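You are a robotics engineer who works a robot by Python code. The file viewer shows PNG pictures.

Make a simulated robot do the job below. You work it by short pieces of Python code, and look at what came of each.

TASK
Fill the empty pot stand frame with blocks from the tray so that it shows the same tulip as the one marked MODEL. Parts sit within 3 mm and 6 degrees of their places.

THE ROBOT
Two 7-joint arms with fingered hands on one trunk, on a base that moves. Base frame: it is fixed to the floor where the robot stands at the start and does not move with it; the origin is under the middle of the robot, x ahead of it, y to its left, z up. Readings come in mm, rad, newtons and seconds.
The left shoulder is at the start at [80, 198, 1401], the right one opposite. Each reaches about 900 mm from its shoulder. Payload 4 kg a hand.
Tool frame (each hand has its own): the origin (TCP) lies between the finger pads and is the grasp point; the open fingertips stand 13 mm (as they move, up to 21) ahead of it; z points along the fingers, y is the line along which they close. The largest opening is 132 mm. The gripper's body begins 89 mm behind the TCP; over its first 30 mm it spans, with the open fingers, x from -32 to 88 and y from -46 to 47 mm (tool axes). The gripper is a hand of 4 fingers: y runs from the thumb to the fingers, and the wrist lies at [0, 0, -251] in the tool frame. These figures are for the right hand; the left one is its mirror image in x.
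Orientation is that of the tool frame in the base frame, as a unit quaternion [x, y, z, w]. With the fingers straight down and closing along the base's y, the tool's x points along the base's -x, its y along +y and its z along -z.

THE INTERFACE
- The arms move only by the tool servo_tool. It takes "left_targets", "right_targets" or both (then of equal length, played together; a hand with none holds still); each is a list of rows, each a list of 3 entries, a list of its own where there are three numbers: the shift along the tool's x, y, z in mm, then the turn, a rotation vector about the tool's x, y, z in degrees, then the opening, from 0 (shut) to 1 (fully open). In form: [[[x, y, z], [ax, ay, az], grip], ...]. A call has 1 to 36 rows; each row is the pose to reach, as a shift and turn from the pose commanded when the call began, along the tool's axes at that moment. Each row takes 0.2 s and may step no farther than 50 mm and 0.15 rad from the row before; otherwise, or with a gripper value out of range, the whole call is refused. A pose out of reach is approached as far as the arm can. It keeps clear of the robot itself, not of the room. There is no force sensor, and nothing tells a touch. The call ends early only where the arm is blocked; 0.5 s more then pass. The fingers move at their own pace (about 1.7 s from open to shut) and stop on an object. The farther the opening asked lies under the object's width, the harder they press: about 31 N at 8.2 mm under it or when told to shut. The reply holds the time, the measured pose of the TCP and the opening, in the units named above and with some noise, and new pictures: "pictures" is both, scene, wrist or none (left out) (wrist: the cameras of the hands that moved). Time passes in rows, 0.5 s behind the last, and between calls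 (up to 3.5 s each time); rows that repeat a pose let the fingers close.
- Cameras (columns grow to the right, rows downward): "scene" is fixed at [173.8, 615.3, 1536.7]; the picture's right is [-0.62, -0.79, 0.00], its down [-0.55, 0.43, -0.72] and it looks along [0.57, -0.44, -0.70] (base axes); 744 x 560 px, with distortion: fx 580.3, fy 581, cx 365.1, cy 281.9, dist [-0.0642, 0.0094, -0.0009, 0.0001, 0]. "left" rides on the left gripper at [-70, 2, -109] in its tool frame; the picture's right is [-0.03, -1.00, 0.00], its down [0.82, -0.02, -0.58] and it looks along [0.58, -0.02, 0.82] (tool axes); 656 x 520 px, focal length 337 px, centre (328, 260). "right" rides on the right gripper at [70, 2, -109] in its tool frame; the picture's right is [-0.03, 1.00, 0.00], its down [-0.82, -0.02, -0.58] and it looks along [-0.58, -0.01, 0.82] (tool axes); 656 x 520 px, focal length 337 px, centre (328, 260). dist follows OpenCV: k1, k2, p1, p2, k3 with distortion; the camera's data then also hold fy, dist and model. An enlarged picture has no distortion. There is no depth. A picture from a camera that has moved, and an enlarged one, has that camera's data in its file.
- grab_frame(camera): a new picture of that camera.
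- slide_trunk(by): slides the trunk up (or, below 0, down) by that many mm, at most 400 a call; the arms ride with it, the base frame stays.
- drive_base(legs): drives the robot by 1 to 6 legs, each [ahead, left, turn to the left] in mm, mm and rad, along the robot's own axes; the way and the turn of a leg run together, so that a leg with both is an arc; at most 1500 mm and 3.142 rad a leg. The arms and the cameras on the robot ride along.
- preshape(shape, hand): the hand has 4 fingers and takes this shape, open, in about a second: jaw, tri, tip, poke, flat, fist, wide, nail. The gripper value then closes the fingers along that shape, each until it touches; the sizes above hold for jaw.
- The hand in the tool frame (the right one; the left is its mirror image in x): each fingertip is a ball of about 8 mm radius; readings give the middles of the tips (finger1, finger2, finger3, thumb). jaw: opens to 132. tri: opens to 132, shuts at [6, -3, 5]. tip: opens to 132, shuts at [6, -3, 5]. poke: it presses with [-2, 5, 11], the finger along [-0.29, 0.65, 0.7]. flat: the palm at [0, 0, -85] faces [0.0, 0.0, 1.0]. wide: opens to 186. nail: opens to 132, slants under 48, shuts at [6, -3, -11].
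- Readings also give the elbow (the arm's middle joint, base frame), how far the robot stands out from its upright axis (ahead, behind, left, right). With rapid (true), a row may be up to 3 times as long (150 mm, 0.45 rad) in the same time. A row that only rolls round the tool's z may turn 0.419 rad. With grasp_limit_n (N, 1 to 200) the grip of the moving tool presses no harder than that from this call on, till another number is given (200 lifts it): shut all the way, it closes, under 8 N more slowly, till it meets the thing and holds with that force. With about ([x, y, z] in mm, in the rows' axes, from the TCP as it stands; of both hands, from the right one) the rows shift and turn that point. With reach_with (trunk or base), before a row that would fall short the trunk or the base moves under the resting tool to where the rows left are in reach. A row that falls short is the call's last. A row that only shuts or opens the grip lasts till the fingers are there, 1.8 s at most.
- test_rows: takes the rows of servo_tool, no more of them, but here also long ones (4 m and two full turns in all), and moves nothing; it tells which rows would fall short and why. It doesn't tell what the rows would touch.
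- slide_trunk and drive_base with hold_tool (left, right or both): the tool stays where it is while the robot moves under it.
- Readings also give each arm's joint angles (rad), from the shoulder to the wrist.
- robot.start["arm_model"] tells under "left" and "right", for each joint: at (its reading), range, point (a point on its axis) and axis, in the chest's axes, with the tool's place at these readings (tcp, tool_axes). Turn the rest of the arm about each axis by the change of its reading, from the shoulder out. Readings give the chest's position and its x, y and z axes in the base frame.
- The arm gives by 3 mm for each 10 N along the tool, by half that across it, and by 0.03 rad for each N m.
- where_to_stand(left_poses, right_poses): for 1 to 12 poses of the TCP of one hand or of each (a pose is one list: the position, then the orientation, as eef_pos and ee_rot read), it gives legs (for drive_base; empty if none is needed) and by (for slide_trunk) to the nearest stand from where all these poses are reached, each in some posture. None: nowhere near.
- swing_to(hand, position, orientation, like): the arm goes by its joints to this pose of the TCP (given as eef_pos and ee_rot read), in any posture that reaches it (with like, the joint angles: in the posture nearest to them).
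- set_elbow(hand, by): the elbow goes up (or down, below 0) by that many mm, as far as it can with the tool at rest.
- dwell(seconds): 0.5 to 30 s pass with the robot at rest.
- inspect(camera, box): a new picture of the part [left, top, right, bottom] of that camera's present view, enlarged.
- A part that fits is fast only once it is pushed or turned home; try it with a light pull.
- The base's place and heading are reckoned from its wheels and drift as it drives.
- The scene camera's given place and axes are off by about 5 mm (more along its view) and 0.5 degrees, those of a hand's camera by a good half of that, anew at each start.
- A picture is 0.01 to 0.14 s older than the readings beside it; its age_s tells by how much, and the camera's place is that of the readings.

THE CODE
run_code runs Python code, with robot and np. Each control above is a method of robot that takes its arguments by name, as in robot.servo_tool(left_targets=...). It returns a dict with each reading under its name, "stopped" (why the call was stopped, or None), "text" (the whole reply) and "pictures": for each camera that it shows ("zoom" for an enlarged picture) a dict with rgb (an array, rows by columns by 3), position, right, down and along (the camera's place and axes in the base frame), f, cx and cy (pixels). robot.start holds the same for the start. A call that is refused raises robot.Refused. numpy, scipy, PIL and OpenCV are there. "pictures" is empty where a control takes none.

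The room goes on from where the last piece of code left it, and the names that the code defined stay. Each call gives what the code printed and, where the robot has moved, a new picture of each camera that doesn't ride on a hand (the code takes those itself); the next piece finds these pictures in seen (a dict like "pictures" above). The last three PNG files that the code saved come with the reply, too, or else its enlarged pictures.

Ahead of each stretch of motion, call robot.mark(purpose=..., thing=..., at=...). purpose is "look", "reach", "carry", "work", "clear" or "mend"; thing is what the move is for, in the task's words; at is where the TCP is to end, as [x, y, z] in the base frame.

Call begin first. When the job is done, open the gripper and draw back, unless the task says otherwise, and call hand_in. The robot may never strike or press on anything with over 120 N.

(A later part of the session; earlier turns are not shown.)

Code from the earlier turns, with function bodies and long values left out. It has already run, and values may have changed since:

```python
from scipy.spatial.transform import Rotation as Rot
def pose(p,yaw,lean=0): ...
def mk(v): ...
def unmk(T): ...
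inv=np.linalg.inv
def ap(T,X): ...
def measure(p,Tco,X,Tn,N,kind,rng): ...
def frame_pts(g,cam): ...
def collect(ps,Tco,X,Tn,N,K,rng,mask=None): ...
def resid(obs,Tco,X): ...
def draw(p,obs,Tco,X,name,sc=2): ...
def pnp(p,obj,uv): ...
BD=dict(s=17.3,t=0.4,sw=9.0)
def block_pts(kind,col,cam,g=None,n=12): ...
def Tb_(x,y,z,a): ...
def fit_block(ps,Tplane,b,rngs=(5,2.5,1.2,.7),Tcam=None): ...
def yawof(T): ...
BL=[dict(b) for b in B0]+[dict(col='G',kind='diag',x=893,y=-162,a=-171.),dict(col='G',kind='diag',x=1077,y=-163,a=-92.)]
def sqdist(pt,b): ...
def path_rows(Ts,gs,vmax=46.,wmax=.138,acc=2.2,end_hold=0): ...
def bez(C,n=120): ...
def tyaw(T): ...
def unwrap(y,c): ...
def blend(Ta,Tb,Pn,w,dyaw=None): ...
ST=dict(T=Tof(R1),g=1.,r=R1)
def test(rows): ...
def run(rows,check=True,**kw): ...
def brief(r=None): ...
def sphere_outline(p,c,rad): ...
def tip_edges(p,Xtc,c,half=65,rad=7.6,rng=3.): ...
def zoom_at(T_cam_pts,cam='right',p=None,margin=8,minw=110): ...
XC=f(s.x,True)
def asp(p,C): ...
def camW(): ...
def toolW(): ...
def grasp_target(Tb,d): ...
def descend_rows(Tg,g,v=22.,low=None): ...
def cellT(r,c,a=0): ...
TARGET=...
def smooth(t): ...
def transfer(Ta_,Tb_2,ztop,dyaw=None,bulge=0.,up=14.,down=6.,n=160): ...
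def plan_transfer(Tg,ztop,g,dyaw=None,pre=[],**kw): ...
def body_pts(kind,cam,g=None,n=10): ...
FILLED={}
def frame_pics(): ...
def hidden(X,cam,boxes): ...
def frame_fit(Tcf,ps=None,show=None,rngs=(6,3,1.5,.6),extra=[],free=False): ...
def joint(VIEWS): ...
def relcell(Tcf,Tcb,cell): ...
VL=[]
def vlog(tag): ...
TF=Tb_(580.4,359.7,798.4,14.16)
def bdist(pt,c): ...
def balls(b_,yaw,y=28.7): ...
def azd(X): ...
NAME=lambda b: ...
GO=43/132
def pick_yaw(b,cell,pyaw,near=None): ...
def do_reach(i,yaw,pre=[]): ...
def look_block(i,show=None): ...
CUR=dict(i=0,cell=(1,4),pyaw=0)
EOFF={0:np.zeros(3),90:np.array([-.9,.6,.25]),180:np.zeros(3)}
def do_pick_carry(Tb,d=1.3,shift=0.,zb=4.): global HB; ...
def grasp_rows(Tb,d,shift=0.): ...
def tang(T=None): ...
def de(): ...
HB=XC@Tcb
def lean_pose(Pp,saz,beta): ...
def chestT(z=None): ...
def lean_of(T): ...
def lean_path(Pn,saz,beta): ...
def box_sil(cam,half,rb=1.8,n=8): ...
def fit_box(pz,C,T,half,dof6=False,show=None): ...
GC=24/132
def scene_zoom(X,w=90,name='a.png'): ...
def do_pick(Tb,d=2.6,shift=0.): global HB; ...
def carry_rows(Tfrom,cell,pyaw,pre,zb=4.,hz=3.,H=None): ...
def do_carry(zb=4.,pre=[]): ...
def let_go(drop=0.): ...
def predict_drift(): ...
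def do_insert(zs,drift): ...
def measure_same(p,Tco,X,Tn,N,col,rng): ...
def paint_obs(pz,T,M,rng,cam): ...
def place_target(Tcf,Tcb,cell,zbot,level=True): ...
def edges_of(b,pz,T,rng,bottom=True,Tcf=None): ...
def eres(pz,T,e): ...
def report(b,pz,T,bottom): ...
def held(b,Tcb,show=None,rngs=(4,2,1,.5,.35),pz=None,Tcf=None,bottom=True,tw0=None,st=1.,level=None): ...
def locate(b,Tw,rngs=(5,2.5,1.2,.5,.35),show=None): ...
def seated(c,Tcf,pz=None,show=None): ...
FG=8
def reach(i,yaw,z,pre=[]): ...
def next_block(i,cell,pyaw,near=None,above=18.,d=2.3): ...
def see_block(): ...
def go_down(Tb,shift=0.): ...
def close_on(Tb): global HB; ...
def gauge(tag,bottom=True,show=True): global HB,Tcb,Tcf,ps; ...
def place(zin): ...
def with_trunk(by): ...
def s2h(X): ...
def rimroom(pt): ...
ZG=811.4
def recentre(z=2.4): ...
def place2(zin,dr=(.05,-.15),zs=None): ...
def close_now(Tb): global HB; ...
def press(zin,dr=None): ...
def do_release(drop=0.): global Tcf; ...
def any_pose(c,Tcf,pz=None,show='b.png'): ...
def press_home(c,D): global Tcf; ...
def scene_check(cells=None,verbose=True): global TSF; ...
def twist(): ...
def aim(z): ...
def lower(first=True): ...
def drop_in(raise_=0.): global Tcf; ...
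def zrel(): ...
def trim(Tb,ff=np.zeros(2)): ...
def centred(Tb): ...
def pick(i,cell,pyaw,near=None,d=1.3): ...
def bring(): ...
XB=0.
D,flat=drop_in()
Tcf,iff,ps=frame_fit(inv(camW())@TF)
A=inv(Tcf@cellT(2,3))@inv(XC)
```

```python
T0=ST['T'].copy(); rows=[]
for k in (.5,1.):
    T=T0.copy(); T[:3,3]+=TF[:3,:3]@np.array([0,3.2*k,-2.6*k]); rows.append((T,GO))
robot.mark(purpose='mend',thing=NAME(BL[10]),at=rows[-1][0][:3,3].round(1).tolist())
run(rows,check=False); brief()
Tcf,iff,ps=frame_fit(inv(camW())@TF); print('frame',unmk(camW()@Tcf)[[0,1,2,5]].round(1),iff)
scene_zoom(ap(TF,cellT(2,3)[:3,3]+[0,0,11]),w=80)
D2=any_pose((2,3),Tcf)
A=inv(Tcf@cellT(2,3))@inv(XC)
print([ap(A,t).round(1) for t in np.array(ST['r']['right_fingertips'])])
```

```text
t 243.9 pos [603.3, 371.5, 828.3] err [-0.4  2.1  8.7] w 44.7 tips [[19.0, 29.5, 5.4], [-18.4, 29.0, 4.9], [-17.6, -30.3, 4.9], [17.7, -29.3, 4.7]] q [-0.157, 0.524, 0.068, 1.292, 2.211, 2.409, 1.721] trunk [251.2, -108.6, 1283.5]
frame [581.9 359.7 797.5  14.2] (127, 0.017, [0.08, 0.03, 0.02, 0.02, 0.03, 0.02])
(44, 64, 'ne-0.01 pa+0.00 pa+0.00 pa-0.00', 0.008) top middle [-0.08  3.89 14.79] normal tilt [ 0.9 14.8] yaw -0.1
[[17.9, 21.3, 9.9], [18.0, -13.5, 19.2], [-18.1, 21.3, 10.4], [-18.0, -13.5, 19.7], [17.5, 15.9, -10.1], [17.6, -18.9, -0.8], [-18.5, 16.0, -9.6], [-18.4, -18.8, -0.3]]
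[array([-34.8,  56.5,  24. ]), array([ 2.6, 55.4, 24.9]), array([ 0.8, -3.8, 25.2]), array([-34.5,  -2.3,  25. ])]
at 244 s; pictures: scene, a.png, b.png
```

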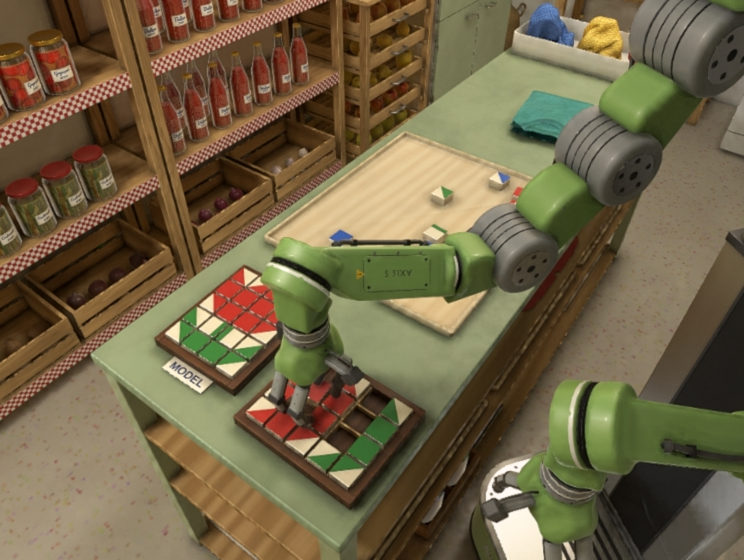

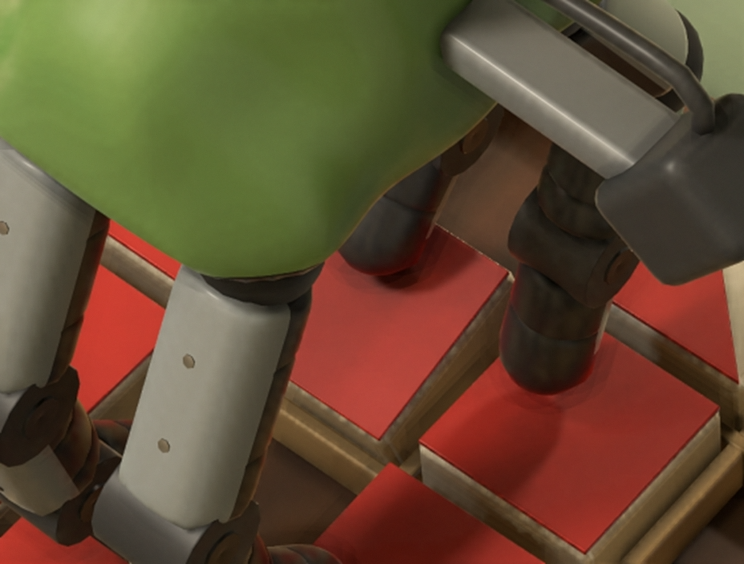

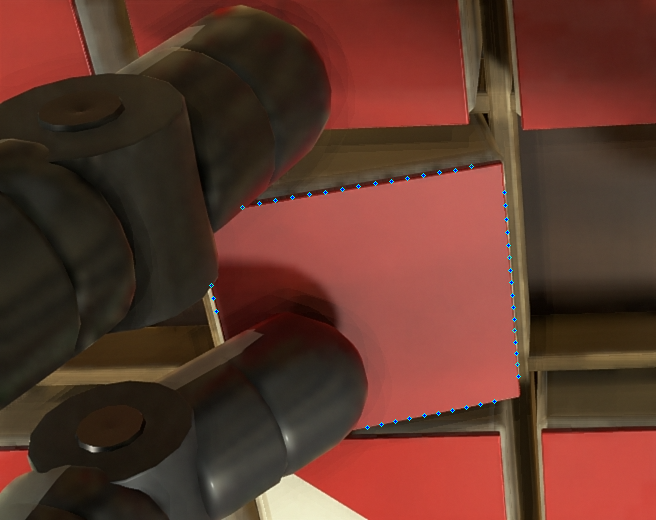

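```python
inv_f={v:k for k,v in FILLED.items()}
for v in VL[-22:]:
    i=int(v['tag'].split()[0]); c=inv_f[i]
    At=inv(cellT(*c))@v['A']; Dd=At@v['hb']; bot=ap(Dd,[0,0,-BD['H']])
    balls=ap(At,[[sx*18,sy*24,5] for sx in(1,-1) for sy in(1,-1)])
    print(v['tag'],c,'bot',bot.round(2),'tilt',np.degrees(Dd[:2,2]).round(1),'hb',v['hb'][:3,3].round(2),'ball z',balls[:,2].round(1),'tool xy',At[:2,3].round(2),'yaw',round(yawof(At),1))
print(BD)
scene_zoom(ap(TF,cellT(2,3)[:3,3]+[-18,0,3]),w=45)
```

```text
17 over (5, 3) bot [0.34 0.1  4.  ] tilt [ 0.4 -0.5] hb [ 0.16 -0.12  1.62] ball z [21.3 21.2 21.2 21.1] tool xy [0.35 0.08] yaw -88.7
17 in (5, 3) bot [-0.48 -0.   -3.12] tilt [ 0.4 -0.4] hb [ 0.14 -0.13  1.66] ball z [14.2 14.2 14.1 14. ] tool xy [-0.47 -0.01] yaw -88.7
18 over (5, 2) bot [0.02 0.3  4.94] tilt [-0.3  0. ] hb [0.17 0.25 0.92] ball z [21.7 21.5 21.4 21.3] tool xy [0.15 0.49] yaw -88.7
18 in (5, 2) bot [ 0.2  -0.17 -3.32] tilt [-0.2  0.1] hb [0.12 0.25 0.97] ball z [13.5 13.3 13.2 13. ] tool xy [0.36 0.01] yaw -88.6
11 over (3, 2) bot [-1.11  0.98  4.07] tilt [ 0.4 -0.6] hb [ 0.28 -0.06  1.45] ball z [21.2 21.  21.2 21.1] tool xy [-1.02  1.05] yaw -89.9
11 in (3, 2) bot [-0.25  0.   -3.47] tilt [ 0.2 -0.4] hb [0.29 0.03 1.39] ball z [13.6 13.5 13.6 13.4] tool xy [-0.13  0.16] yaw -90.3
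23 over (5, 1) bot [ 0.38 -0.05  5.3 ] tilt [ 0.2 -0.1] hb [ 0.66 -0.09  2.16] ball z [23.3 23.1 23.  22.9] tool xy [0.36 0.6 ] yaw -90.4
23 in (5, 1) bot [-0.15 -0.42 -3.76] tilt [0.1 0.2] hb [ 0.68 -0.09  2.14] ball z [14.2 14.1 13.9 13.7] tool xy [-0.2   0.34] yaw -89.9
5 over (1, 2) bot [-0.04 -0.88  5.14] tilt [-0.  -0.1] hb [-0.15  1.    1.55] ball z [22.4 22.3 22.3 22.2] tool xy [ 0.96 -1.04] yaw -89.5
5 in (1, 2) bot [ 0.42 -0.07 -4.53] tilt [0.1 0.1] hb [-0.09  1.    1.49] ball z [12.8 12.6 12.5 12.4] tool xy [ 1.45 -0.12] yaw -89.5
9 over (1, 1) bot [0.39 0.72 4.26] tilt [ 0.2 -0.6] hb [0.84 0.5  2.41] ball z [22.4 22.1 22.4 22.1] tool xy [0.96 1.36] yaw -89.4
9 in (1, 1) bot [ 0.15  0.44 -3.81] tilt [ 0.3 -0.6] hb [0.63 0.52 2.65] ball z [14.6 14.3 14.6 14.2] tool xy [0.79 0.85] yaw -89.0
3 over (3, 1) bot [-0.78  1.29  3.75] tilt [-0.1  0.1] hb [ 1.21 -0.16  2.92] ball z [22.4 22.4 22.2 22.2] tool xy [-0.97  2.54] yaw -90.5
3 low (3, 1) bot [-0.17  0.42  2.25] tilt [-0. -0.] hb [ 1.22 -0.18  2.89] ball z [20.8 20.8 20.7 20.7] tool xy [-0.35  1.64] yaw -90.5
3 in (3, 1) bot [-0.41 -0.54 -3.75] tilt [ 0.1 -0.2] hb [ 1.1  -0.25  2.83] ball z [14.7 14.7 14.6 14.6] tool xy [-0.62  0.52] yaw -90.4
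15 over (4, 1) bot [0.   0.18 3.18] tilt [-0.1 -0.4] hb [-0.22  0.48  3.17] ball z [22.  22.  21.9 21.9] tool xy [-0.23 -0.46] yaw -179.6
15 in (4, 1) bot [0.23 0.84 0.24] tilt [-0.4 -0.1] hb [-0.07  0.74  2.9 ] ball z [18.8 18.8 18.7 18.7] tool xy [0.05 0.08] yaw -179.5
12 over (2, 1) bot [0.81 0.39 3.62] tilt [-0.6 -0.3] hb [-0.53  0.6   2.54] ball z [21.8 21.7 21.8 21.8] tool xy [ 0.03 -0.3 ] yaw 178.4
12 low (2, 1) bot [-0.   -0.14  1.87] tilt [-0.7 -0.3] hb [-0.5   0.6   2.51] ball z [20.  19.9 20.  20. ] tool xy [-0.76 -0.83] yaw 178.4
10 over (2, 3) bot [1.21 1.22 3.1 ] tilt [-0.8 -0.6] hb [0.56 0.02 3.46] ball z [22.2 22.1 22.2 22.1] tool xy [1.47 0.96] yaw 179.6
10 low (2, 3) bot [-0.66  0.33  1.36] tilt [-1.2 -0.8] hb [ 0.57 -0.07  3.37] ball z [20.4 20.3 20.4 20.3] tool xy [-0.52  0.1 ] yaw 179.6
10 low (2, 3) bot [-0.37 -0.2   1.06] tilt [-1.1 -0.9] hb [ 0.56 -0.07  3.32] ball z [20.  20.  20.  19.9] tool xy [-0.2  -0.45] yaw 179.1
{'s': 17.3, 't': 0.85, 'sw': 9.3, 'hw': 18.0, 'H': 20.6, 'rb': 1.5}
at 244 s; pictures: a.png
```

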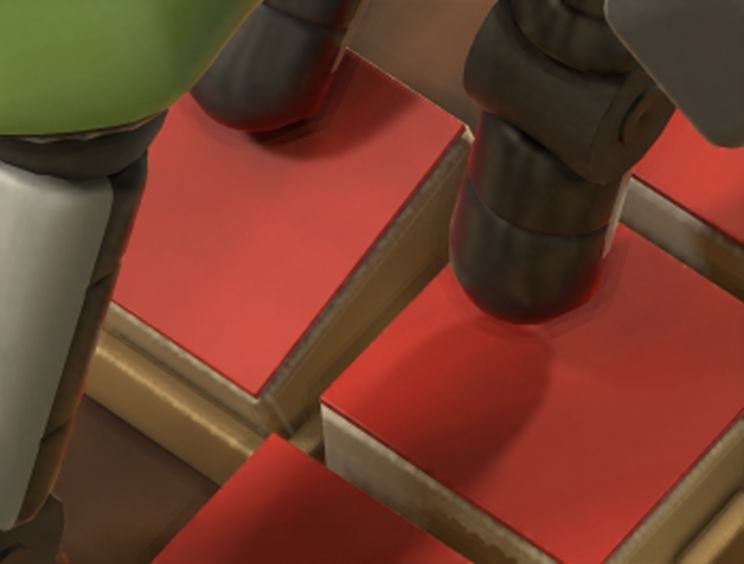

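```python
from scipy.spatial.transform import Slerp
CELL=(2,3); C0=cellT(*CELL)
def RX(a): return Rot.from_euler('x',a,degrees=True).as_matrix()
def RY(a): return Rot.from_euler('y',a,degrees=True).as_matrix()
R0=np.diag([-1.,1,-1])
def boxd(P,T,lo,hi):
    q=ap(inv(T),P); dd=np.maximum(np.maximum(np.array(lo)-q,q-np.array(hi)),0); return np.linalg.norm(dd,axis=-1)
def clear(Ac,half,Dblk):
    """least gaps of the fingertips: to seated blocks, ribs, loose block (tool pose in cell axes)"""
    P=np.array([[sx*18,sy*(half+.35*h),5-h] for sx in(1,-1) for sy in(1,-1) for h in(0,8,16,24)]); P=ap(Ac,P)
    g1=min(boxd(P,inv(C0)@cellT(*c),[-18,-18,-9],[18,18,11.05]).min() for c in FILLED if c!=CELL)-8
    g2=min(boxd(P,np.eye(4),[-60,y-1.35,-9],[60,y+1.35,0]).min() for y in(-60,-20,20,60))-8
    g3=boxd(P,Dblk,[-18,-18,-20.6],[18,18,0]).min()-8
    return np.round([g1,g2,g3],1)
Dj=D2@Tb_(0,0,0,-TARGET[CELL][2]); Dj=np.eye(4); Dj[:3,:3]=RX(-15.1); Dj[:3,3]=[-.2,3.9,14.85]
E0=np.array([-2.3,1.1,.6])
def cmd(Ac,e=None):
    A=C0@Ac; A=A.copy(); A[:3,3]-=(E0 if e is None else e); return TF@A
def plan_in(side,phi=27.,beta=-10.,above=3.,n=9):
    m=np.array([side*18.,0,5]); Rt=RX(beta)@RY(-side*phi)@R0
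    As=inv(C0)@inv(TF)@ST['T']; As[:3,3]+=E0; Ms=ap(As,m); Mt=ap(Dj,[0,0,-4.8+above]); nb=Dj[:3,2]
    Pn=bez([Ms,Ms+[0,0,26],Mt+nb*30,Mt],200); s=np.r_[0,np.cumsum(np.linalg.norm(np.diff(Pn,axis=0),axis=1))]; s/=s[-1]
    sl=Slerp([0,1],Rot.from_matrix([As[:3,:3],Rt])); out=[]
    ts=np.linspace(0,1,n+1)[1:]
    for t in ts:
        u=np.interp(t,[0,1/n,1-1/n,1],[0,.2,.92,1]); w=np.clip((t-1/n)/(1-2.5/n),0,1); w=w*w*(3-2*w)*.5+w*.5
        A=np.eye(4); A[:3,:3]=sl(w).as_matrix(); M=np.array([np.interp(u,s,Pn[:,k]) for k in range(3)]); A[:3,3]=M-A[:3,:3]@m; out.append(A)
    return out,m
for side in(-1,1):
    As_,m=plan_in(side)
    print(side,test([(cmd(A),GO) for A in As_])[:300])
    for A in As_: print('  ',ap(A,m).round(1),clear(A,29.5,Dj), 'wrist',ap(cmd(A),[0,0,-251]).round(0))
print(ST['r']['left_eef_pos'])
```

```text
-1 every row is in reach
   [ 0.6 23.7 26.7] [ 7.6 19.1  0.9] wrist [ 604.  369. 1080.]
   [ 0.5 22.2 31.5] [13.7 23.7  5.7] wrist [ 616.  375. 1086.]
   [ 0.3 19.  35.3] [18.6 27.4  9.4] wrist [ 633.  383. 1089.]
   [ 0.1 14.2 34.4] [19.9 27.4  9.3] wrist [ 654.  391. 1085.]
   [-0.  10.8 30.7] [19.  25.1  7.4] wrist [ 675.  401. 1077.]
   [-0.1  8.2 26.3] [16.4 19.4  5.3] wrist [ 693.  410. 1066.]
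   [-0.2  6.2 21.7] [13.2 13.8  3.8] wrist [ 707.  417. 1055.]
   [-0.2  4.5 16.9] [8.8 9.  3.3] wrist [ 712.  418. 1047.]
   [-0.2  3.4 13.1] [5.  5.7 3.4] wrist [ 713.  417. 1044.]
1 every row is in reach
   [-31.9  23.6  29. ] [10.  21.5  3. ] wrist [ 607.  369. 1083.]
   [-27.2  21.6  33.3] [13.7 25.6  9. ] wrist [ 599.  370. 1088.]
   [-21.5  19.   35.4] [15.  27.6  9.8] wrist [ 585.  371. 1089.]
   [-15.5  16.   35.3] [14.9 27.5 10. ] wrist [ 567.  372. 1086.]
   [-10.   12.9  33.2] [14.3 26.1  9.1] wrist [ 550.  372. 1079.]
   [-5.5  9.9 29.3] [13.6 22.8  7.1] wrist [ 533.  372. 1069.]
   [-2.3  7.2 24.1] [13.3 16.4  4.6] wrist [ 521.  371. 1057.]
   [-0.6  4.9 18.1] [10.  10.1  3.3] wrist [ 518.  369. 1049.]
   [-0.2  3.4 13.1] [5.  5.7 3.4] wrist [ 518.  368. 1044.]
[262.6, 278.7, 836.5]
at 244 s; pictures: scene
```

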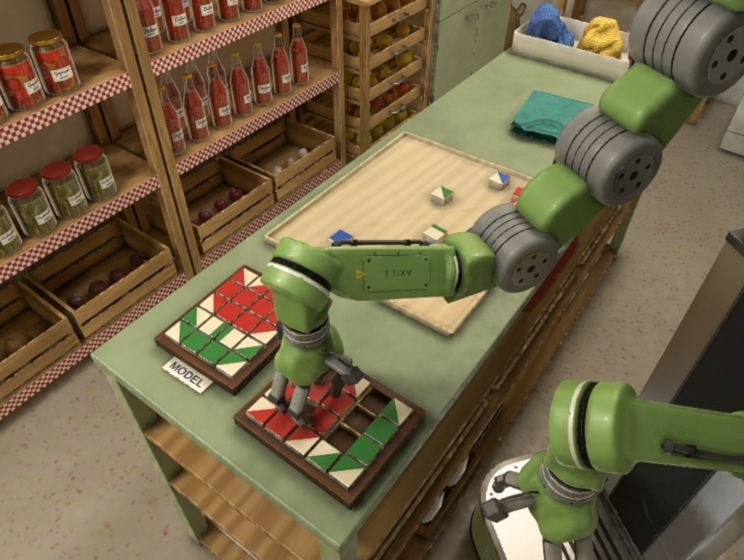

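```python
As_,m=plan_in(-1,n=8)
robot.mark(purpose='mend',thing=NAME(BL[10]),at=cmd(As_[-1])[:3,3].round(1).tolist())
run([(cmd(A),GO) for A in As_]); brief()
Tcf,iff,ps=frame_fit(inv(camW())@TF,show='c.png'); print('frame',unmk(camW()@Tcf).round(1),iff)
scene_zoom(ap(TF,cellT(2,3)[:3,3]+[0,0,11]),w=90)
D2=any_pose((2,3),Tcf)
A=inv(Tcf@C0)@inv(XC); print('M',ap(A,m).round(2),'wanted',ap(As_[-1],m).round(2),'rot err',np.degrees(Rot.from_matrix(A[:3,:3]@As_[-1][:3,:3].T).as_rotvec()).round(2))
print([ap(A,t).round(1) for t in np.array(ST['r']['right_fingertips'])])
```

```text
t 246.0 pos [612.2, 351.0, 823.4] err [ 0.5 -0.6  0.1] w 44.5 tips [[19.0, 29.5, 5.4], [-18.4, 29.0, 4.9], [-17.6, -30.3, 4.9], [17.7, -29.3, 4.7]] q [0.009, 0.962, -0.127, 0.668, 2.443, 2.487, 1.569] trunk [253.9, -107.1, 1283.4]
frame [ 5.822e+02  3.602e+02  7.969e+02  2.000e-01 -1.000e-01  1.420e+01] (98, 0.019, [0.06, 0.03, 0.03, 0.04, 0.04, 0.02])
(64, 64, 'ne-0.01 pa+0.00 pa+0.00 pa-0.00', 0.012) top middle [-0.27  3.97 15.1 ] normal tilt [ 0.3 15. ] yaw -0.1
[[17.7, 21.3, 10.3], [17.7, -13.4, 19.7], [-18.3, 21.4, 10.5], [-18.3, -13.4, 19.9], [17.6, 15.9, -9.7], [17.6, -18.8, -0.3], [-18.3, 16.0, -9.5], [-18.4, -18.8, -0.1]]
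M [ 0.7   2.73 13.22] wanted [-0.2   3.43 13.11] rot err [ 0.02  0.13 -0.07]
[array([-32.4,  34.7,  24.4]), array([ 1.1, 31.3,  8.1]), array([  0.4, -27.1,  18.7]), array([-31. , -23.2,  34.6])]
at 246 s; pictures: scene, c.png, a.png, b.png
```

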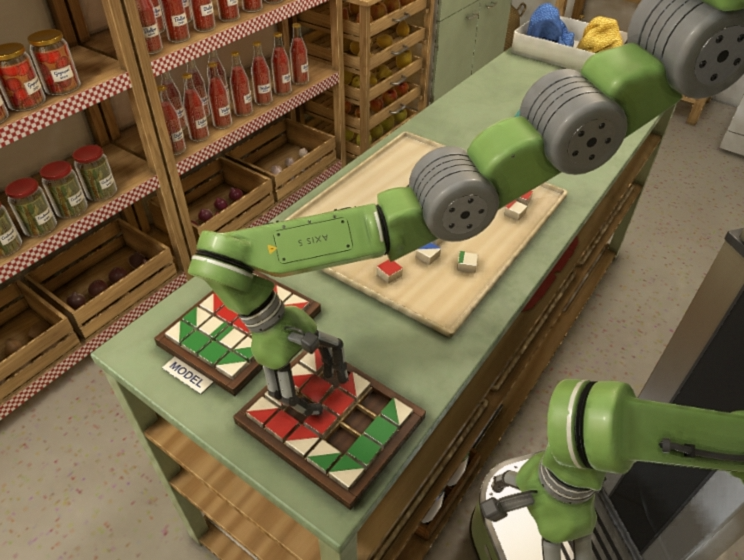

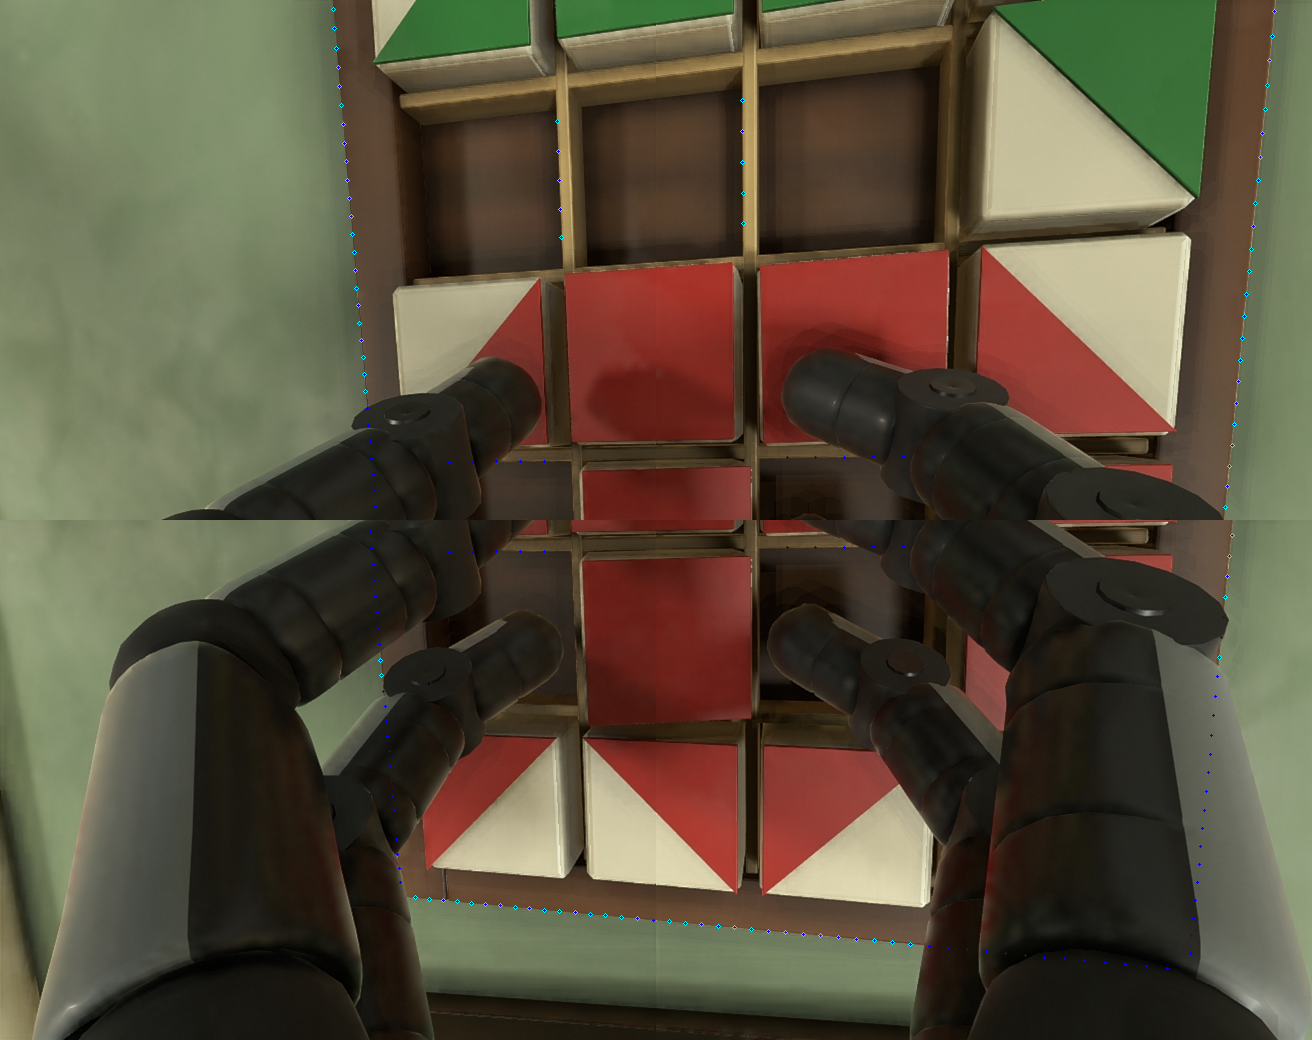

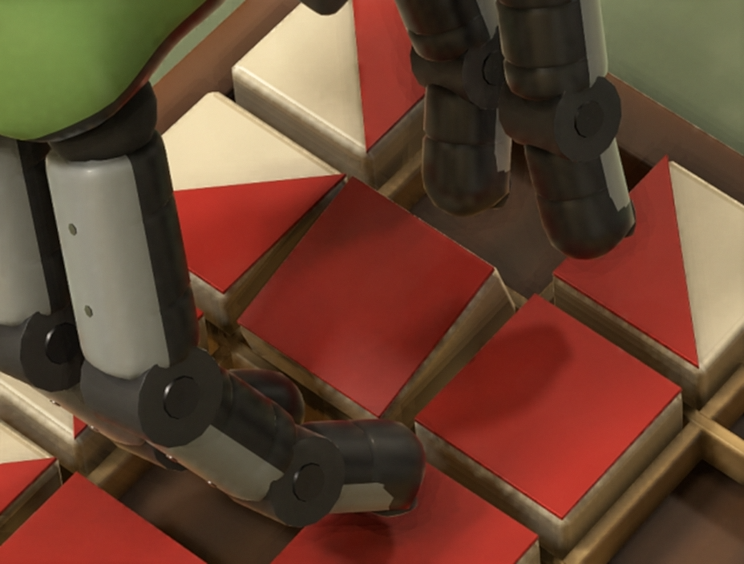

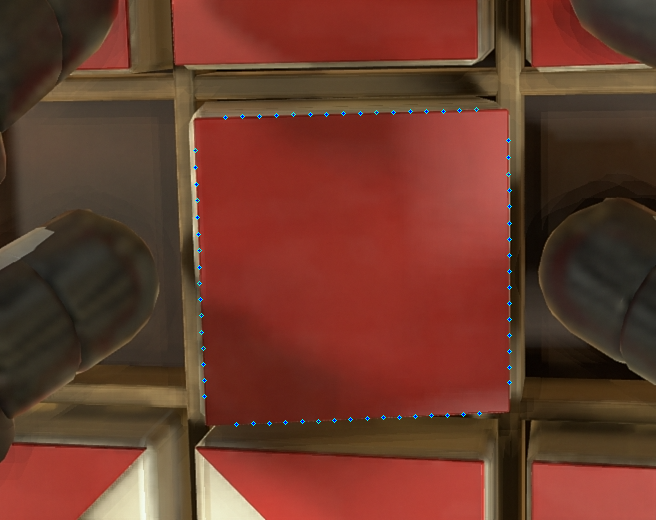

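```python
Mt=ap(Dj,[0,0,-4.5]); dM=Mt-ap(A,m); dM[:2]*=.8; print(dM)
T=ST['T'].copy(); T[:3,3]+=TF[:3,:3]@dM
robot.mark(purpose='mend',thing=NAME(BL[10]),at=T[:3,3].round(1).tolist())
run([(T,GO),(T,GC),(T,GC)],check=False,grasp_limit_n=8); brief()
def look23():
    global Tcf,D2,A
    Tcf,iff,ps=frame_fit(inv(camW())@TF); print('frame',unmk(camW()@Tcf)[[0,1,2,5]].round(1),iff)
    scene_zoom(ap(TF,cellT(2,3)[:3,3]+[0,0,11]),w=90)
    D2=any_pose((2,3),Tcf)
    A=inv(Tcf@C0)@inv(XC); print('M',ap(A,m).round(2),'in block',ap(inv(D2@Tb_(0,0,0,-TARGET[CELL][2]))@A,m).round(2))
    print([ap(A,t).round(1) for t in np.array(ST['r']['right_fingertips'])])
look23()
```

```text
[-7.23092831e-01 -1.73689069e-03 -2.71028542e+00]
t 247.7 pos [611.1, 351.9, 820.3] err [ 0.1  0.5 -0.3] w 26.0 tips [[18.2, 11.6, 1.2], [-18.1, 23.2, 4.8], [-18.2, -25.4, 4.9], [18.3, -13.8, 2.9]] q [0.007, 0.965, -0.133, 0.661, 2.457, 2.468, 1.581] trunk [253.9, -106.9, 1283.4]
frame [582.2 358.7 797.6  14.2] (103, 0.012, [0.05, 0.03, 0.02, 0.04, 0.03, 0.02])
(61, 64, 'ne+0.02 pa-0.00 pa-0.00 pa+0.00', 0.01) top middle [ 0.05  3.97 15.26] normal tilt [ 0.4 14.6] yaw -0.1
[[18.0, 21.4, 10.5], [18.1, -13.5, 19.7], [-18.0, 21.4, 10.8], [-17.9, -13.4, 20.0], [17.9, 16.1, -9.5], [17.9, -18.7, -0.3], [-18.1, 16.1, -9.2], [-18.1, -18.7, -0.0]]
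M [ 0.37  3.48 10.07] in block [ 0.35  0.85 -5.15]
[array([-30.1,  18.4,  27.7]), array([ 0.6, 26.4,  6.2]), array([  0.6, -21.5,  14.5]), array([-31. ,  -6.9,  30.6])]
at 248 s; pictures: scene, a.png, b.png
```

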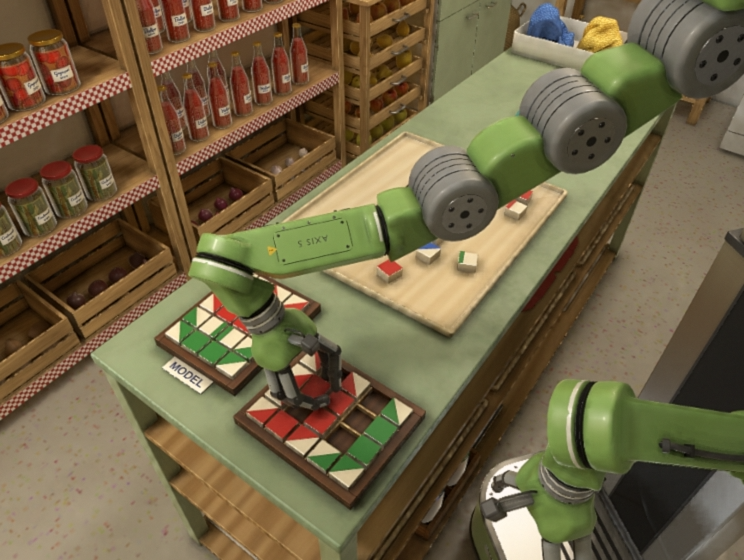

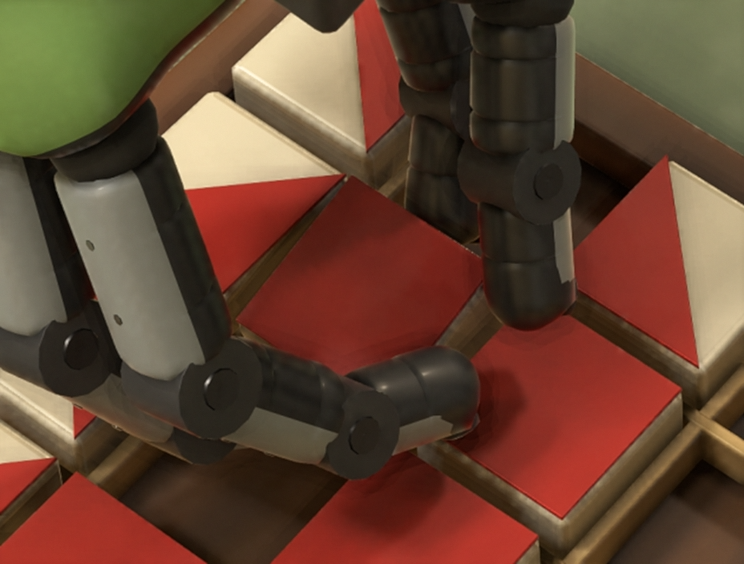

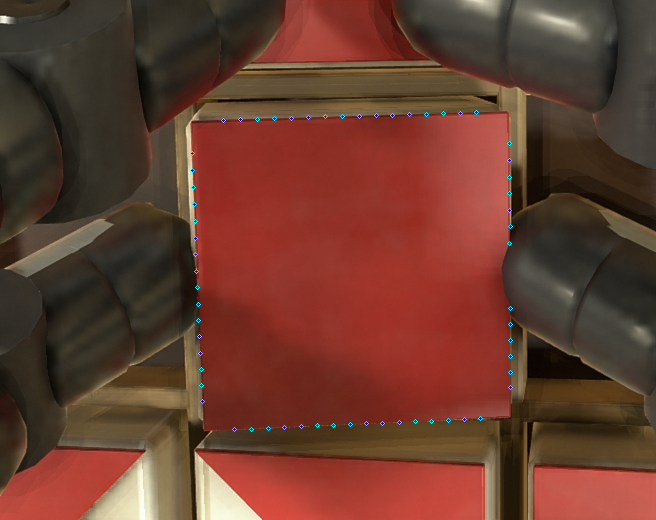

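```python
def about(Tc,R,piv,sh):
    W=TF@C0; M=np.eye(4); M[:3,:3]=R; M[:3,3]=np.array(piv)-R@np.array(piv)+np.array(sh); return W@M@inv(W)@Tc
e=(C0@A)[:3,3]-(inv(TF)@ST['T'])[:3,3]; print('e',e.round(2))
piv=np.array([0,-18.7,-.1])-e; T0=ST['T'].copy()
rows=[(about(T0,RX(a),piv,sh),GC) for a,sh in [(3,[0,.1,.3]),(7.5,[0,.5,.5]),(11.5,[0,1.,.3]),(12.5,[0,1.1,-1.5]),(12.5,[0,.9,-3.5])]]
robot.mark(purpose='mend',thing=NAME(BL[10]),at=rows[-1][0][:3,3].round(1).tolist())
run(rows); brief()
Tcf,iff,ps=frame_fit(inv(camW())@TF); print('frame',unmk(camW()@Tcf)[[0,1,2,5]].round(1),iff)
scene_zoom(ap(TF,cellT(2,3)[:3,3]+[0,0,11]),w=90)
Hh=inv(A)@D2
Tcb,ib,pz=held(BL[10],inv(XC)@Hh,'b.png',bottom=False,st=3,rngs=(3,1.4,.8,.5,.35))
bot,tilt,ey,Dn=relcell(Tcf,Tcb,CELL); print(ib,'bottom',bot.round(2),tilt.round(1),ey)
```

```text
e [-0.98  1.16  0.3 ]
t 249.1 pos [611.3, 347.0, 822.4] err [-0.8 -0.   0.5] w 26.0 tips [[18.6, 11.9, 2.6], [-18.1, 23.2, 4.8], [-18.2, -25.4, 4.9], [18.3, -13.8, 2.9]] q [0.066, 0.695, -0.017, 1.012, 2.503, 2.573, 1.454] trunk [254.0, -107.2, 1283.4]
frame [582.9 359.6 797.9  14.1] (99, 0.014, [0.07, 0.03, 0.03, 0.04, 0.04, 0.02])
(59, 64, 'ne+0.02 pa-0.00 pa-0.00 pa+0.00', 0.012) bottom [-0.44  0.13 -4.62] [0.4 2. ] 0.0165695628368141
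at 249 s; pictures: scene, a.png, b.png
```

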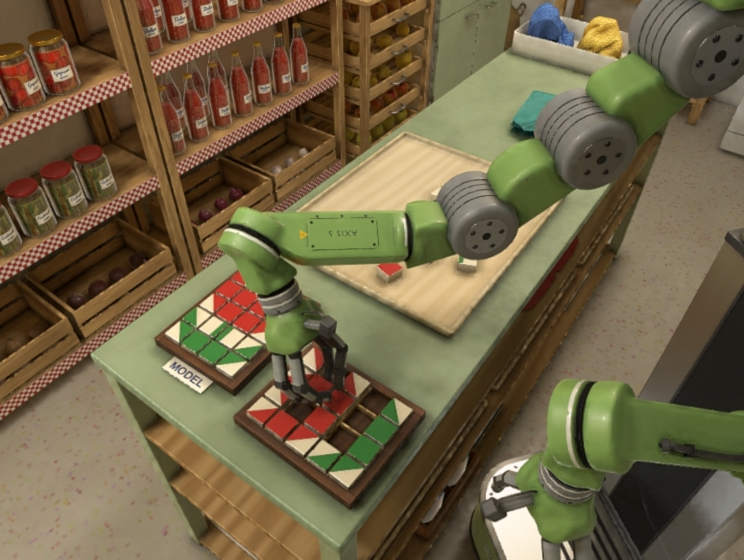

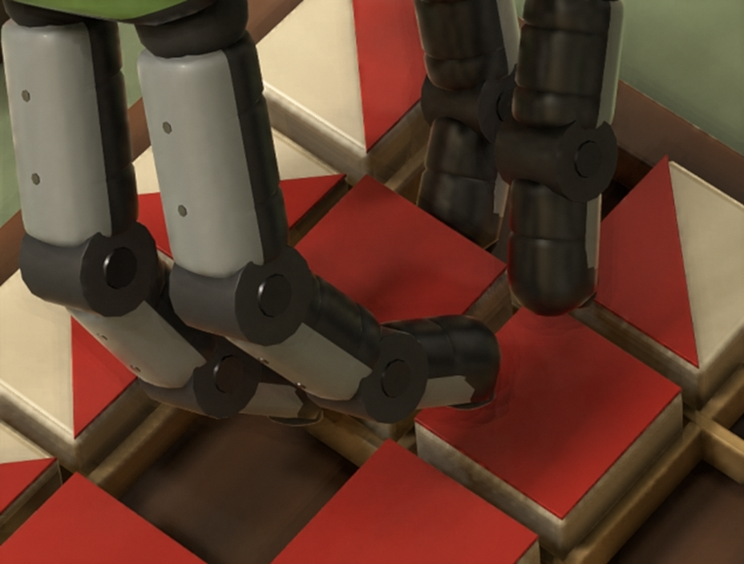

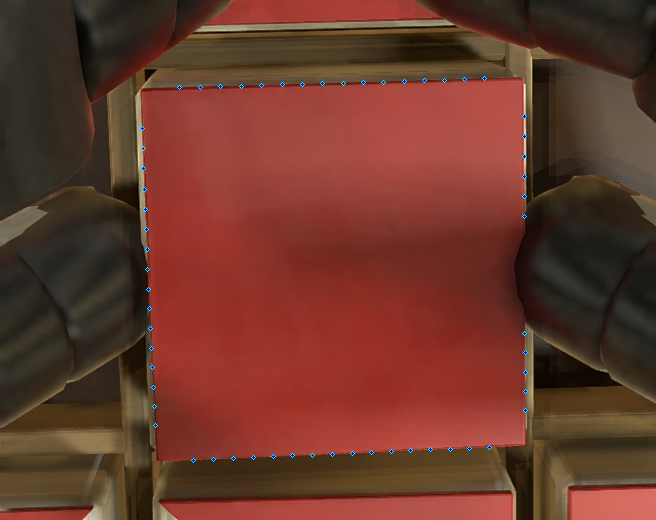

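```python
D,flat=drop_in(); brief()
print(EOFF,ZG,XB,FG,{k:(np.round(v['X'],1).tolist(),round(v['A'],1),v['col'],v['kind']) for k,v in (BL.items() if isinstance(BL,dict) else enumerate(BL)) if k in(22,1,8,16,14,7,19,20,21)})
```

```text
(64, 64, 'ne-0.05 pa+0.00 pa+0.00 pa-0.00', 0.008) top middle [ 0.04  0.33 11.32] normal tilt [0.4 0. ] yaw 0.3
[[17.9, 18.4, 11.2], [18.1, -17.6, 11.2], [-18.1, 18.2, 11.4], [-17.9, -17.8, 11.4], [17.8, 18.4, -9.5], [18.0, -17.6, -9.5], [-18.2, 18.2, -9.3], [-18.0, -17.8, -9.3]]
flat
t 250.5 pos [611.2, 347.0, 822.6] err [-0.9 -0.   0.7] w 43.4 tips [[17.8, 29.5, 5.1], [-18.1, 30.2, 5.7], [-17.9, -29.0, 5.0], [18.9, -28.6, 4.7]] q [0.066, 0.695, -0.017, 1.012, 2.501, 2.573, 1.454] trunk [253.9, -107.2, 1283.4]
{0: array([-2.2,  0.8,  0.7]), 90: array([-1.6,  0.6,  0.9]), 180: array([0., 0., 0.])} 811.4 0.0 8 {1: ([767.9, 85.9], np.float64(90.8), 'R', 'full'), 7: ([745.9, -248.1], np.float64(13.1), 'R', 'stripe'), 8: ([768.9, -295.7], np.float64(22.1), 'R', 'full'), 14: ([694.5, -49.0], np.float64(39.7), 'G', 'stripe'), 16: ([791.7, -57.2], np.float64(-80.6), 'G', 'stripe'), 19: ([761.4, -6.6], np.float64(-80.1), 'B', 'diag'), 20: ([894.3, 106.4], np.float64(12.8), 'B', 'full'), 21: ([839.3, -299.8], np.float64(-171.3), 'B', 'diag'), 22: ([879.7, -158.3], np.float64(-169.6), 'G', 'diag')}
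at 251 s; pictures: scene, a.png, b.png
```

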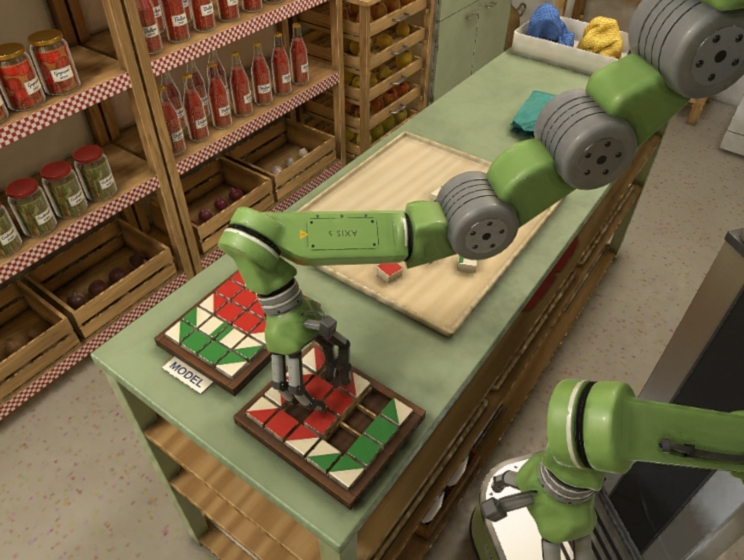

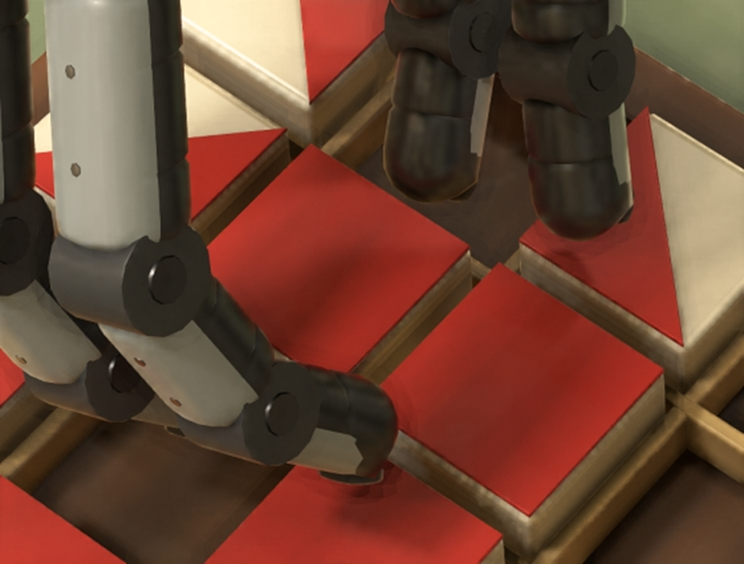

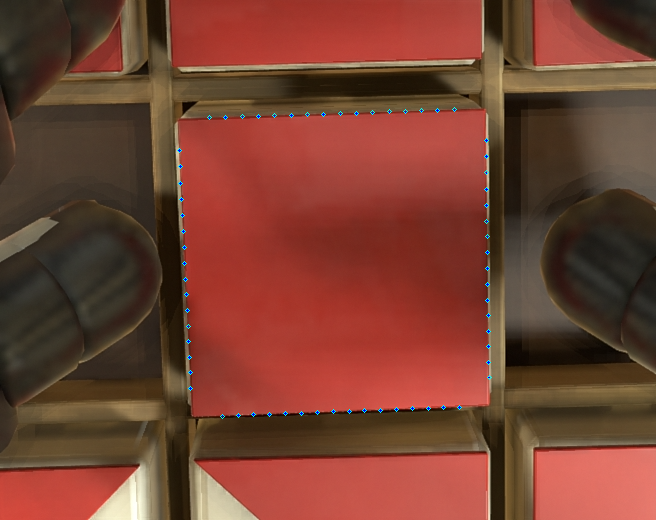

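```python
LEAN=3.5
def reach(i,yaw,z,pre=[]):
    b=BL[i]; Tg=pose([*b['X'],z],yaw,LEAN); Ts0=pre[-1][0] if pre else ST['T']
    dy=yaw-unwrap(tyaw(Ts0),60); zt=842+(10 if Ts0[2,2]>-.97 else 0)
    for bul in (0,15,30,45,60,80,100,125,150):
        Ts,w,vm=transfer(Ts0,Tg,max(zt,Ts0[2,3]),dy,bul,up=16+(zt-842),down=max(2,828-z))
        rows=pre+[(T,GO) for T,_ in path_rows(Ts,0,vmax=vm,acc=2.)]
        t=test(rows)
        if t.startswith('every'): return rows,bul,Tg
    raise RuntimeError(t)
def trim(Tb,gain=1.,go=True):
    Tg,dp,dy=grasp_target(Tb,CUR['d']); assert np.abs(dp).max()<6 and abs(dy)<4
    Tg[:2,3]-=(1-gain)*dp[:2]
    if not go: return Tg,dp,dy
    run([(Tg,ST['g'])],check=False); return see_block()
def close_now(Tb,Tg=None):
    global HB
    i,cell,pyaw,d=CUR['i'],CUR['cell'],CUR['pyaw'],CUR['d']; T0=ST['T'].copy(); T=T0 if Tg is None else Tg
    pre=([] if Tg is None else [(T,GO)])+[(T,GC),(T,GC)]; carry_rows(T,cell,pyaw,pre,3.,4.1-d)
    HB=inv(toolW()@inv(T0)@T)@Tb; HB[2,3]-=.5
    run(pre,check=False,grasp_limit_n=FG); r=ST['r']; tips=np.array(r['right_fingertips'])
    Tcb,ib,pz=held(BL[i],inv(XC)@HB,'c.png',st=.7); H=XC@Tcb; tw=unmk(inv(HB)@H)[3:]
    HB=H; lo,hi=[H[2,3]-H[0,2]/H[2,2]*(x-H[0,3]) for x in(18,-18)]
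    print('gripped: width',r['right_width'],'tips',np.abs(tips[:,1]).round(1),tips[:,2].mean().round(1),'in tool',H[:3,3].round(2),tw.round(2),ib,'top at the pairs',round(lo,2),round(hi,2))
    assert 28<r['right_width']<37 and abs(H[0,3])<1.15 and min(lo,hi)<3.3 and max(lo,hi)<5.4 and abs(tw[2])<2.2 and ib[0]>.6*ib[1] and 21.5<np.abs(tips[:,1]).mean()<24.5
def pick(i,cell,pyaw,near=None,d=1.3):
    Tb=next_block(i,cell,pyaw,near=near,above=3.,d=d)
    for k in range(3):
        if centred(Tb): return close_now(Tb)
        Tg,dp,dy=trim(Tb,.8,go=False)
        if np.abs(dp).max()<1.1 and abs(dy)<1.5: print('last trim with the closing',dp.round(2)); return close_now(Tb,Tg)
        Tb=trim(Tb,.9 if k==0 else .75)
    assert centred(Tb); close_now(Tb)
# look at the way out first
yaw=pick_yaw(BL[22],(4,4),0); rows,bul,Tg=reach(22,yaw,ZG-1.3+3)
print(yaw,len(rows),bul)
for T,_ in rows[:7]:
    Ac=inv(C0)@inv(TF)@T; Ac[:3,3]+=[-1,1,.3]; print(Ac[:3,3].round(1),clear(Ac,29.5,Tb_(0,0,11.05,0)))
ok=min(clear(np.vstack([np.c_[(inv(C0)@inv(TF)@T)[:3,:3],(inv(C0)@inv(TF)@T)[:3,3]+[-1,1,.3]],[0,0,0,1]]),29.5,Tb_(0,0,11.05,0)).min() for T,_ in rows[:7])
assert ok>2
pick(22,(4,4),0); brief()
```

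```text
10.422459869682598 18 0
[-13.4   0.9  28.6] [12.   8.1  2.6]
[-13.4   0.9  43. ] [20.2 21.8 12.6]
[ -9.4 -15.3  53.3] [25.5 34.1 23. ]
[  1.1 -58.4  53.9] [24.6 35.7 25.7]
[  11.9 -102.3   53.9] [27.5 36.8 56. ]
[  22.6 -146.1   53.9] [59.  62.4 97.7]
[  33.3 -189.9   53.9] [ 99.7 100.5 141. ]
pick yaw 10.4 room (68.2, 16) rows 18 bulge 0
block 22 in tool [-1.85 -1.48  6.15] turn -0.55 cmd-map [ 1.7 -1.2] z 811.5 48 48 0.009
block 22 in tool [-0.28  0.38  4.01] turn 0.03 cmd-map [ 1.5 -0.7] z 810.9 48 48 0.008
gripped: width 32.6 tips [23.4 24.  23.  22.2] 5.1 in tool [-0.08  0.24  3.7 ] [-0.43  0.3  -0.3 ] (47, 48, 'pa-0.01 pa+0.00 ne-0.08 bo-0.00 si+0.04', 0.008) top at the pairs 4.98 2.43
t 257.1 pos [880.0, -160.1, 810.3] err [-1.3 -0.8  0.1] w 32.6 tips [[18.4, 23.4, 5.8], [-18.5, 24.0, 5.1], [-17.5, -23.0, 4.8], [18.7, -22.2, 4.7]] q [1.232, -0.148, 1.004, 0.925, 2.26, 2.332, 0.442] trunk [253.4, -109.4, 1283.3]
at 257 s; pictures: scene, b.png, c.png
```

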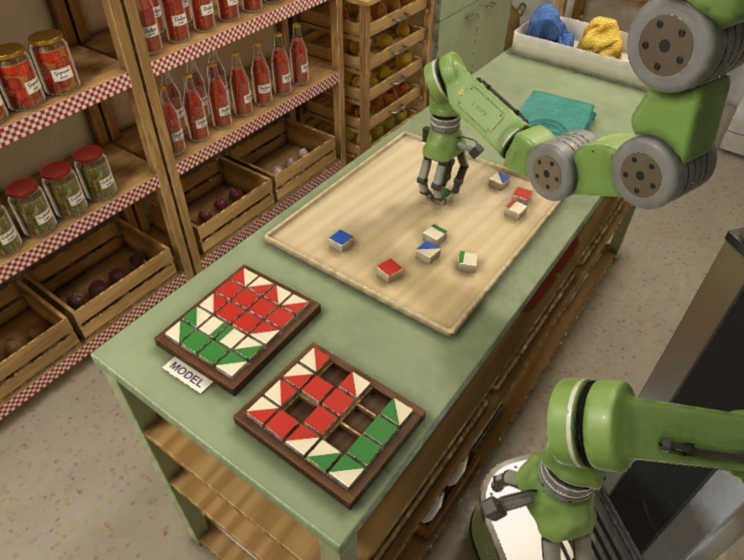

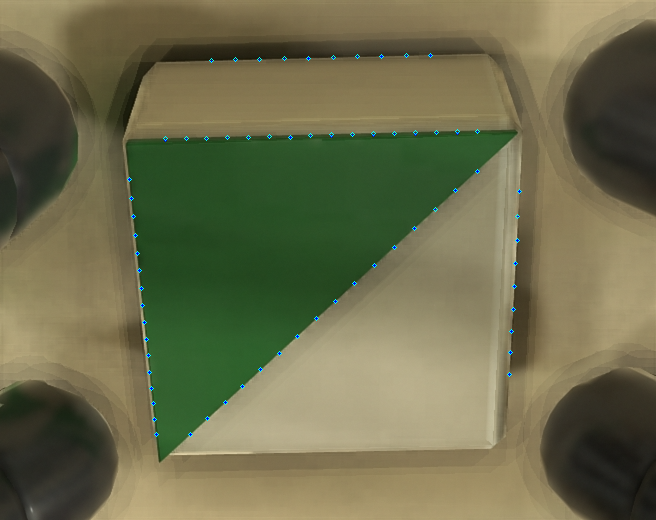

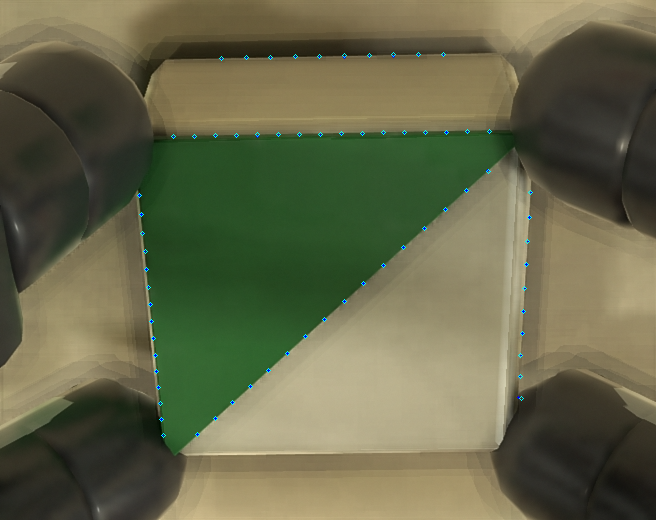

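```python
def state():
    cell=CUR['cell']; Ac=inv(Tcf@cellT(*cell))@inv(XC); Dd=inv(Tcf@cellT(*cell))@Tcb
    cs=ap(Dd,[[x,y,-BD['H']] for x in(18,-18) for y in(18,-18)]); lowdir=Ac[:2,0]/np.linalg.norm(Ac[:2,0])
    o=np.argsort(-cs[:,:2]@lowdir); cs=cs[o]; bz=ap(Ac,[[sx*18,sy*24,5] for sx in(1,-1) for sy in(1,-1)])[:,2]
    print('   low corners',cs[:2].round(2).tolist(),'high corners',cs[2:].round(2).tolist(),'tips z',bz.round(1))
    return cs,bz,lowdir
def aim2(ballz,bias,dr=np.zeros(2)):
    cs,bz,lowdir=ST['st']; zb=cs[:,2].mean()+ballz-bz.mean()
    T=place_target(Tcf,Tcb,CUR['cell'],zb,level=False)
    T[:3,3]+=TF[:3,:3]@np.r_[lowdir*bias-dr,0]; return T
def bring2():
    do_carry(2.9); gauge('over',show=False); ST['st']=state()
def insert(BZ,first=True):
    cs,bz,lowdir=ST['st']; z0=bz.mean()-cs[:2,2].min()     # tips' height when the low edge is level with the ribs
    dr=predict_drift()*.7 if first else np.zeros(2)
    rows=[(aim2(z0+.7,-.1,dr),GC)] if first else []
    rows+=[(aim2(BZ,.25,dr),GC)]
    run(rows,check=False); gauge('in',show=False); ST['st']=state()
    print('drift foreseen',dr.round(2),'found',(VL[-1]['e'][:2]-VL[-2]['e'][:2]).round(2))
    scene_zoom(ST['T'][:3,3]-[0,0,12],w=80)
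bring2()
```

```text
carry rows 18 bulge 0
t 261.7 pos [557.9, 291.3, 824.1] err [-0.7  0.  -0.8] w 32.6 tips [[18.4, 23.4, 5.8], [-18.5, 24.0, 5.1], [-17.5, -23.0, 4.8], [18.7, -22.2, 4.7]] q [-0.206, -0.035, 0.658, 1.314, 2.14, 2.522, 1.67] trunk [252.5, -108.7, 1283.0]
over bottom [1.24 0.97 2.01] tilt [-4.32 -0.33] yaw -0.1 | in tool [-0.53  0.3   4.04] (46, 48, 'pa+0.00 pa-0.00 ne-0.04 bo+0.02 si-0.00', 0.008) | frame [582.9 360.1 797.2  14.2] (96, 0.02, [0.02, 0.05, 0.09, 0.08, 0.09, 0.02])
22 over actual-cmd [-2.95  1.58  0.09 -0.02  0.1  -0.11]
   low corners [[-16.73, -17.0, 0.55], [-16.69, 19.0, 0.76]] high corners [[19.16, -17.06, 3.26], [19.21, 18.94, 3.47]] tips z [21.6 21.6 21.6 21.6]
at 262 s; pictures: scene, b.png
```

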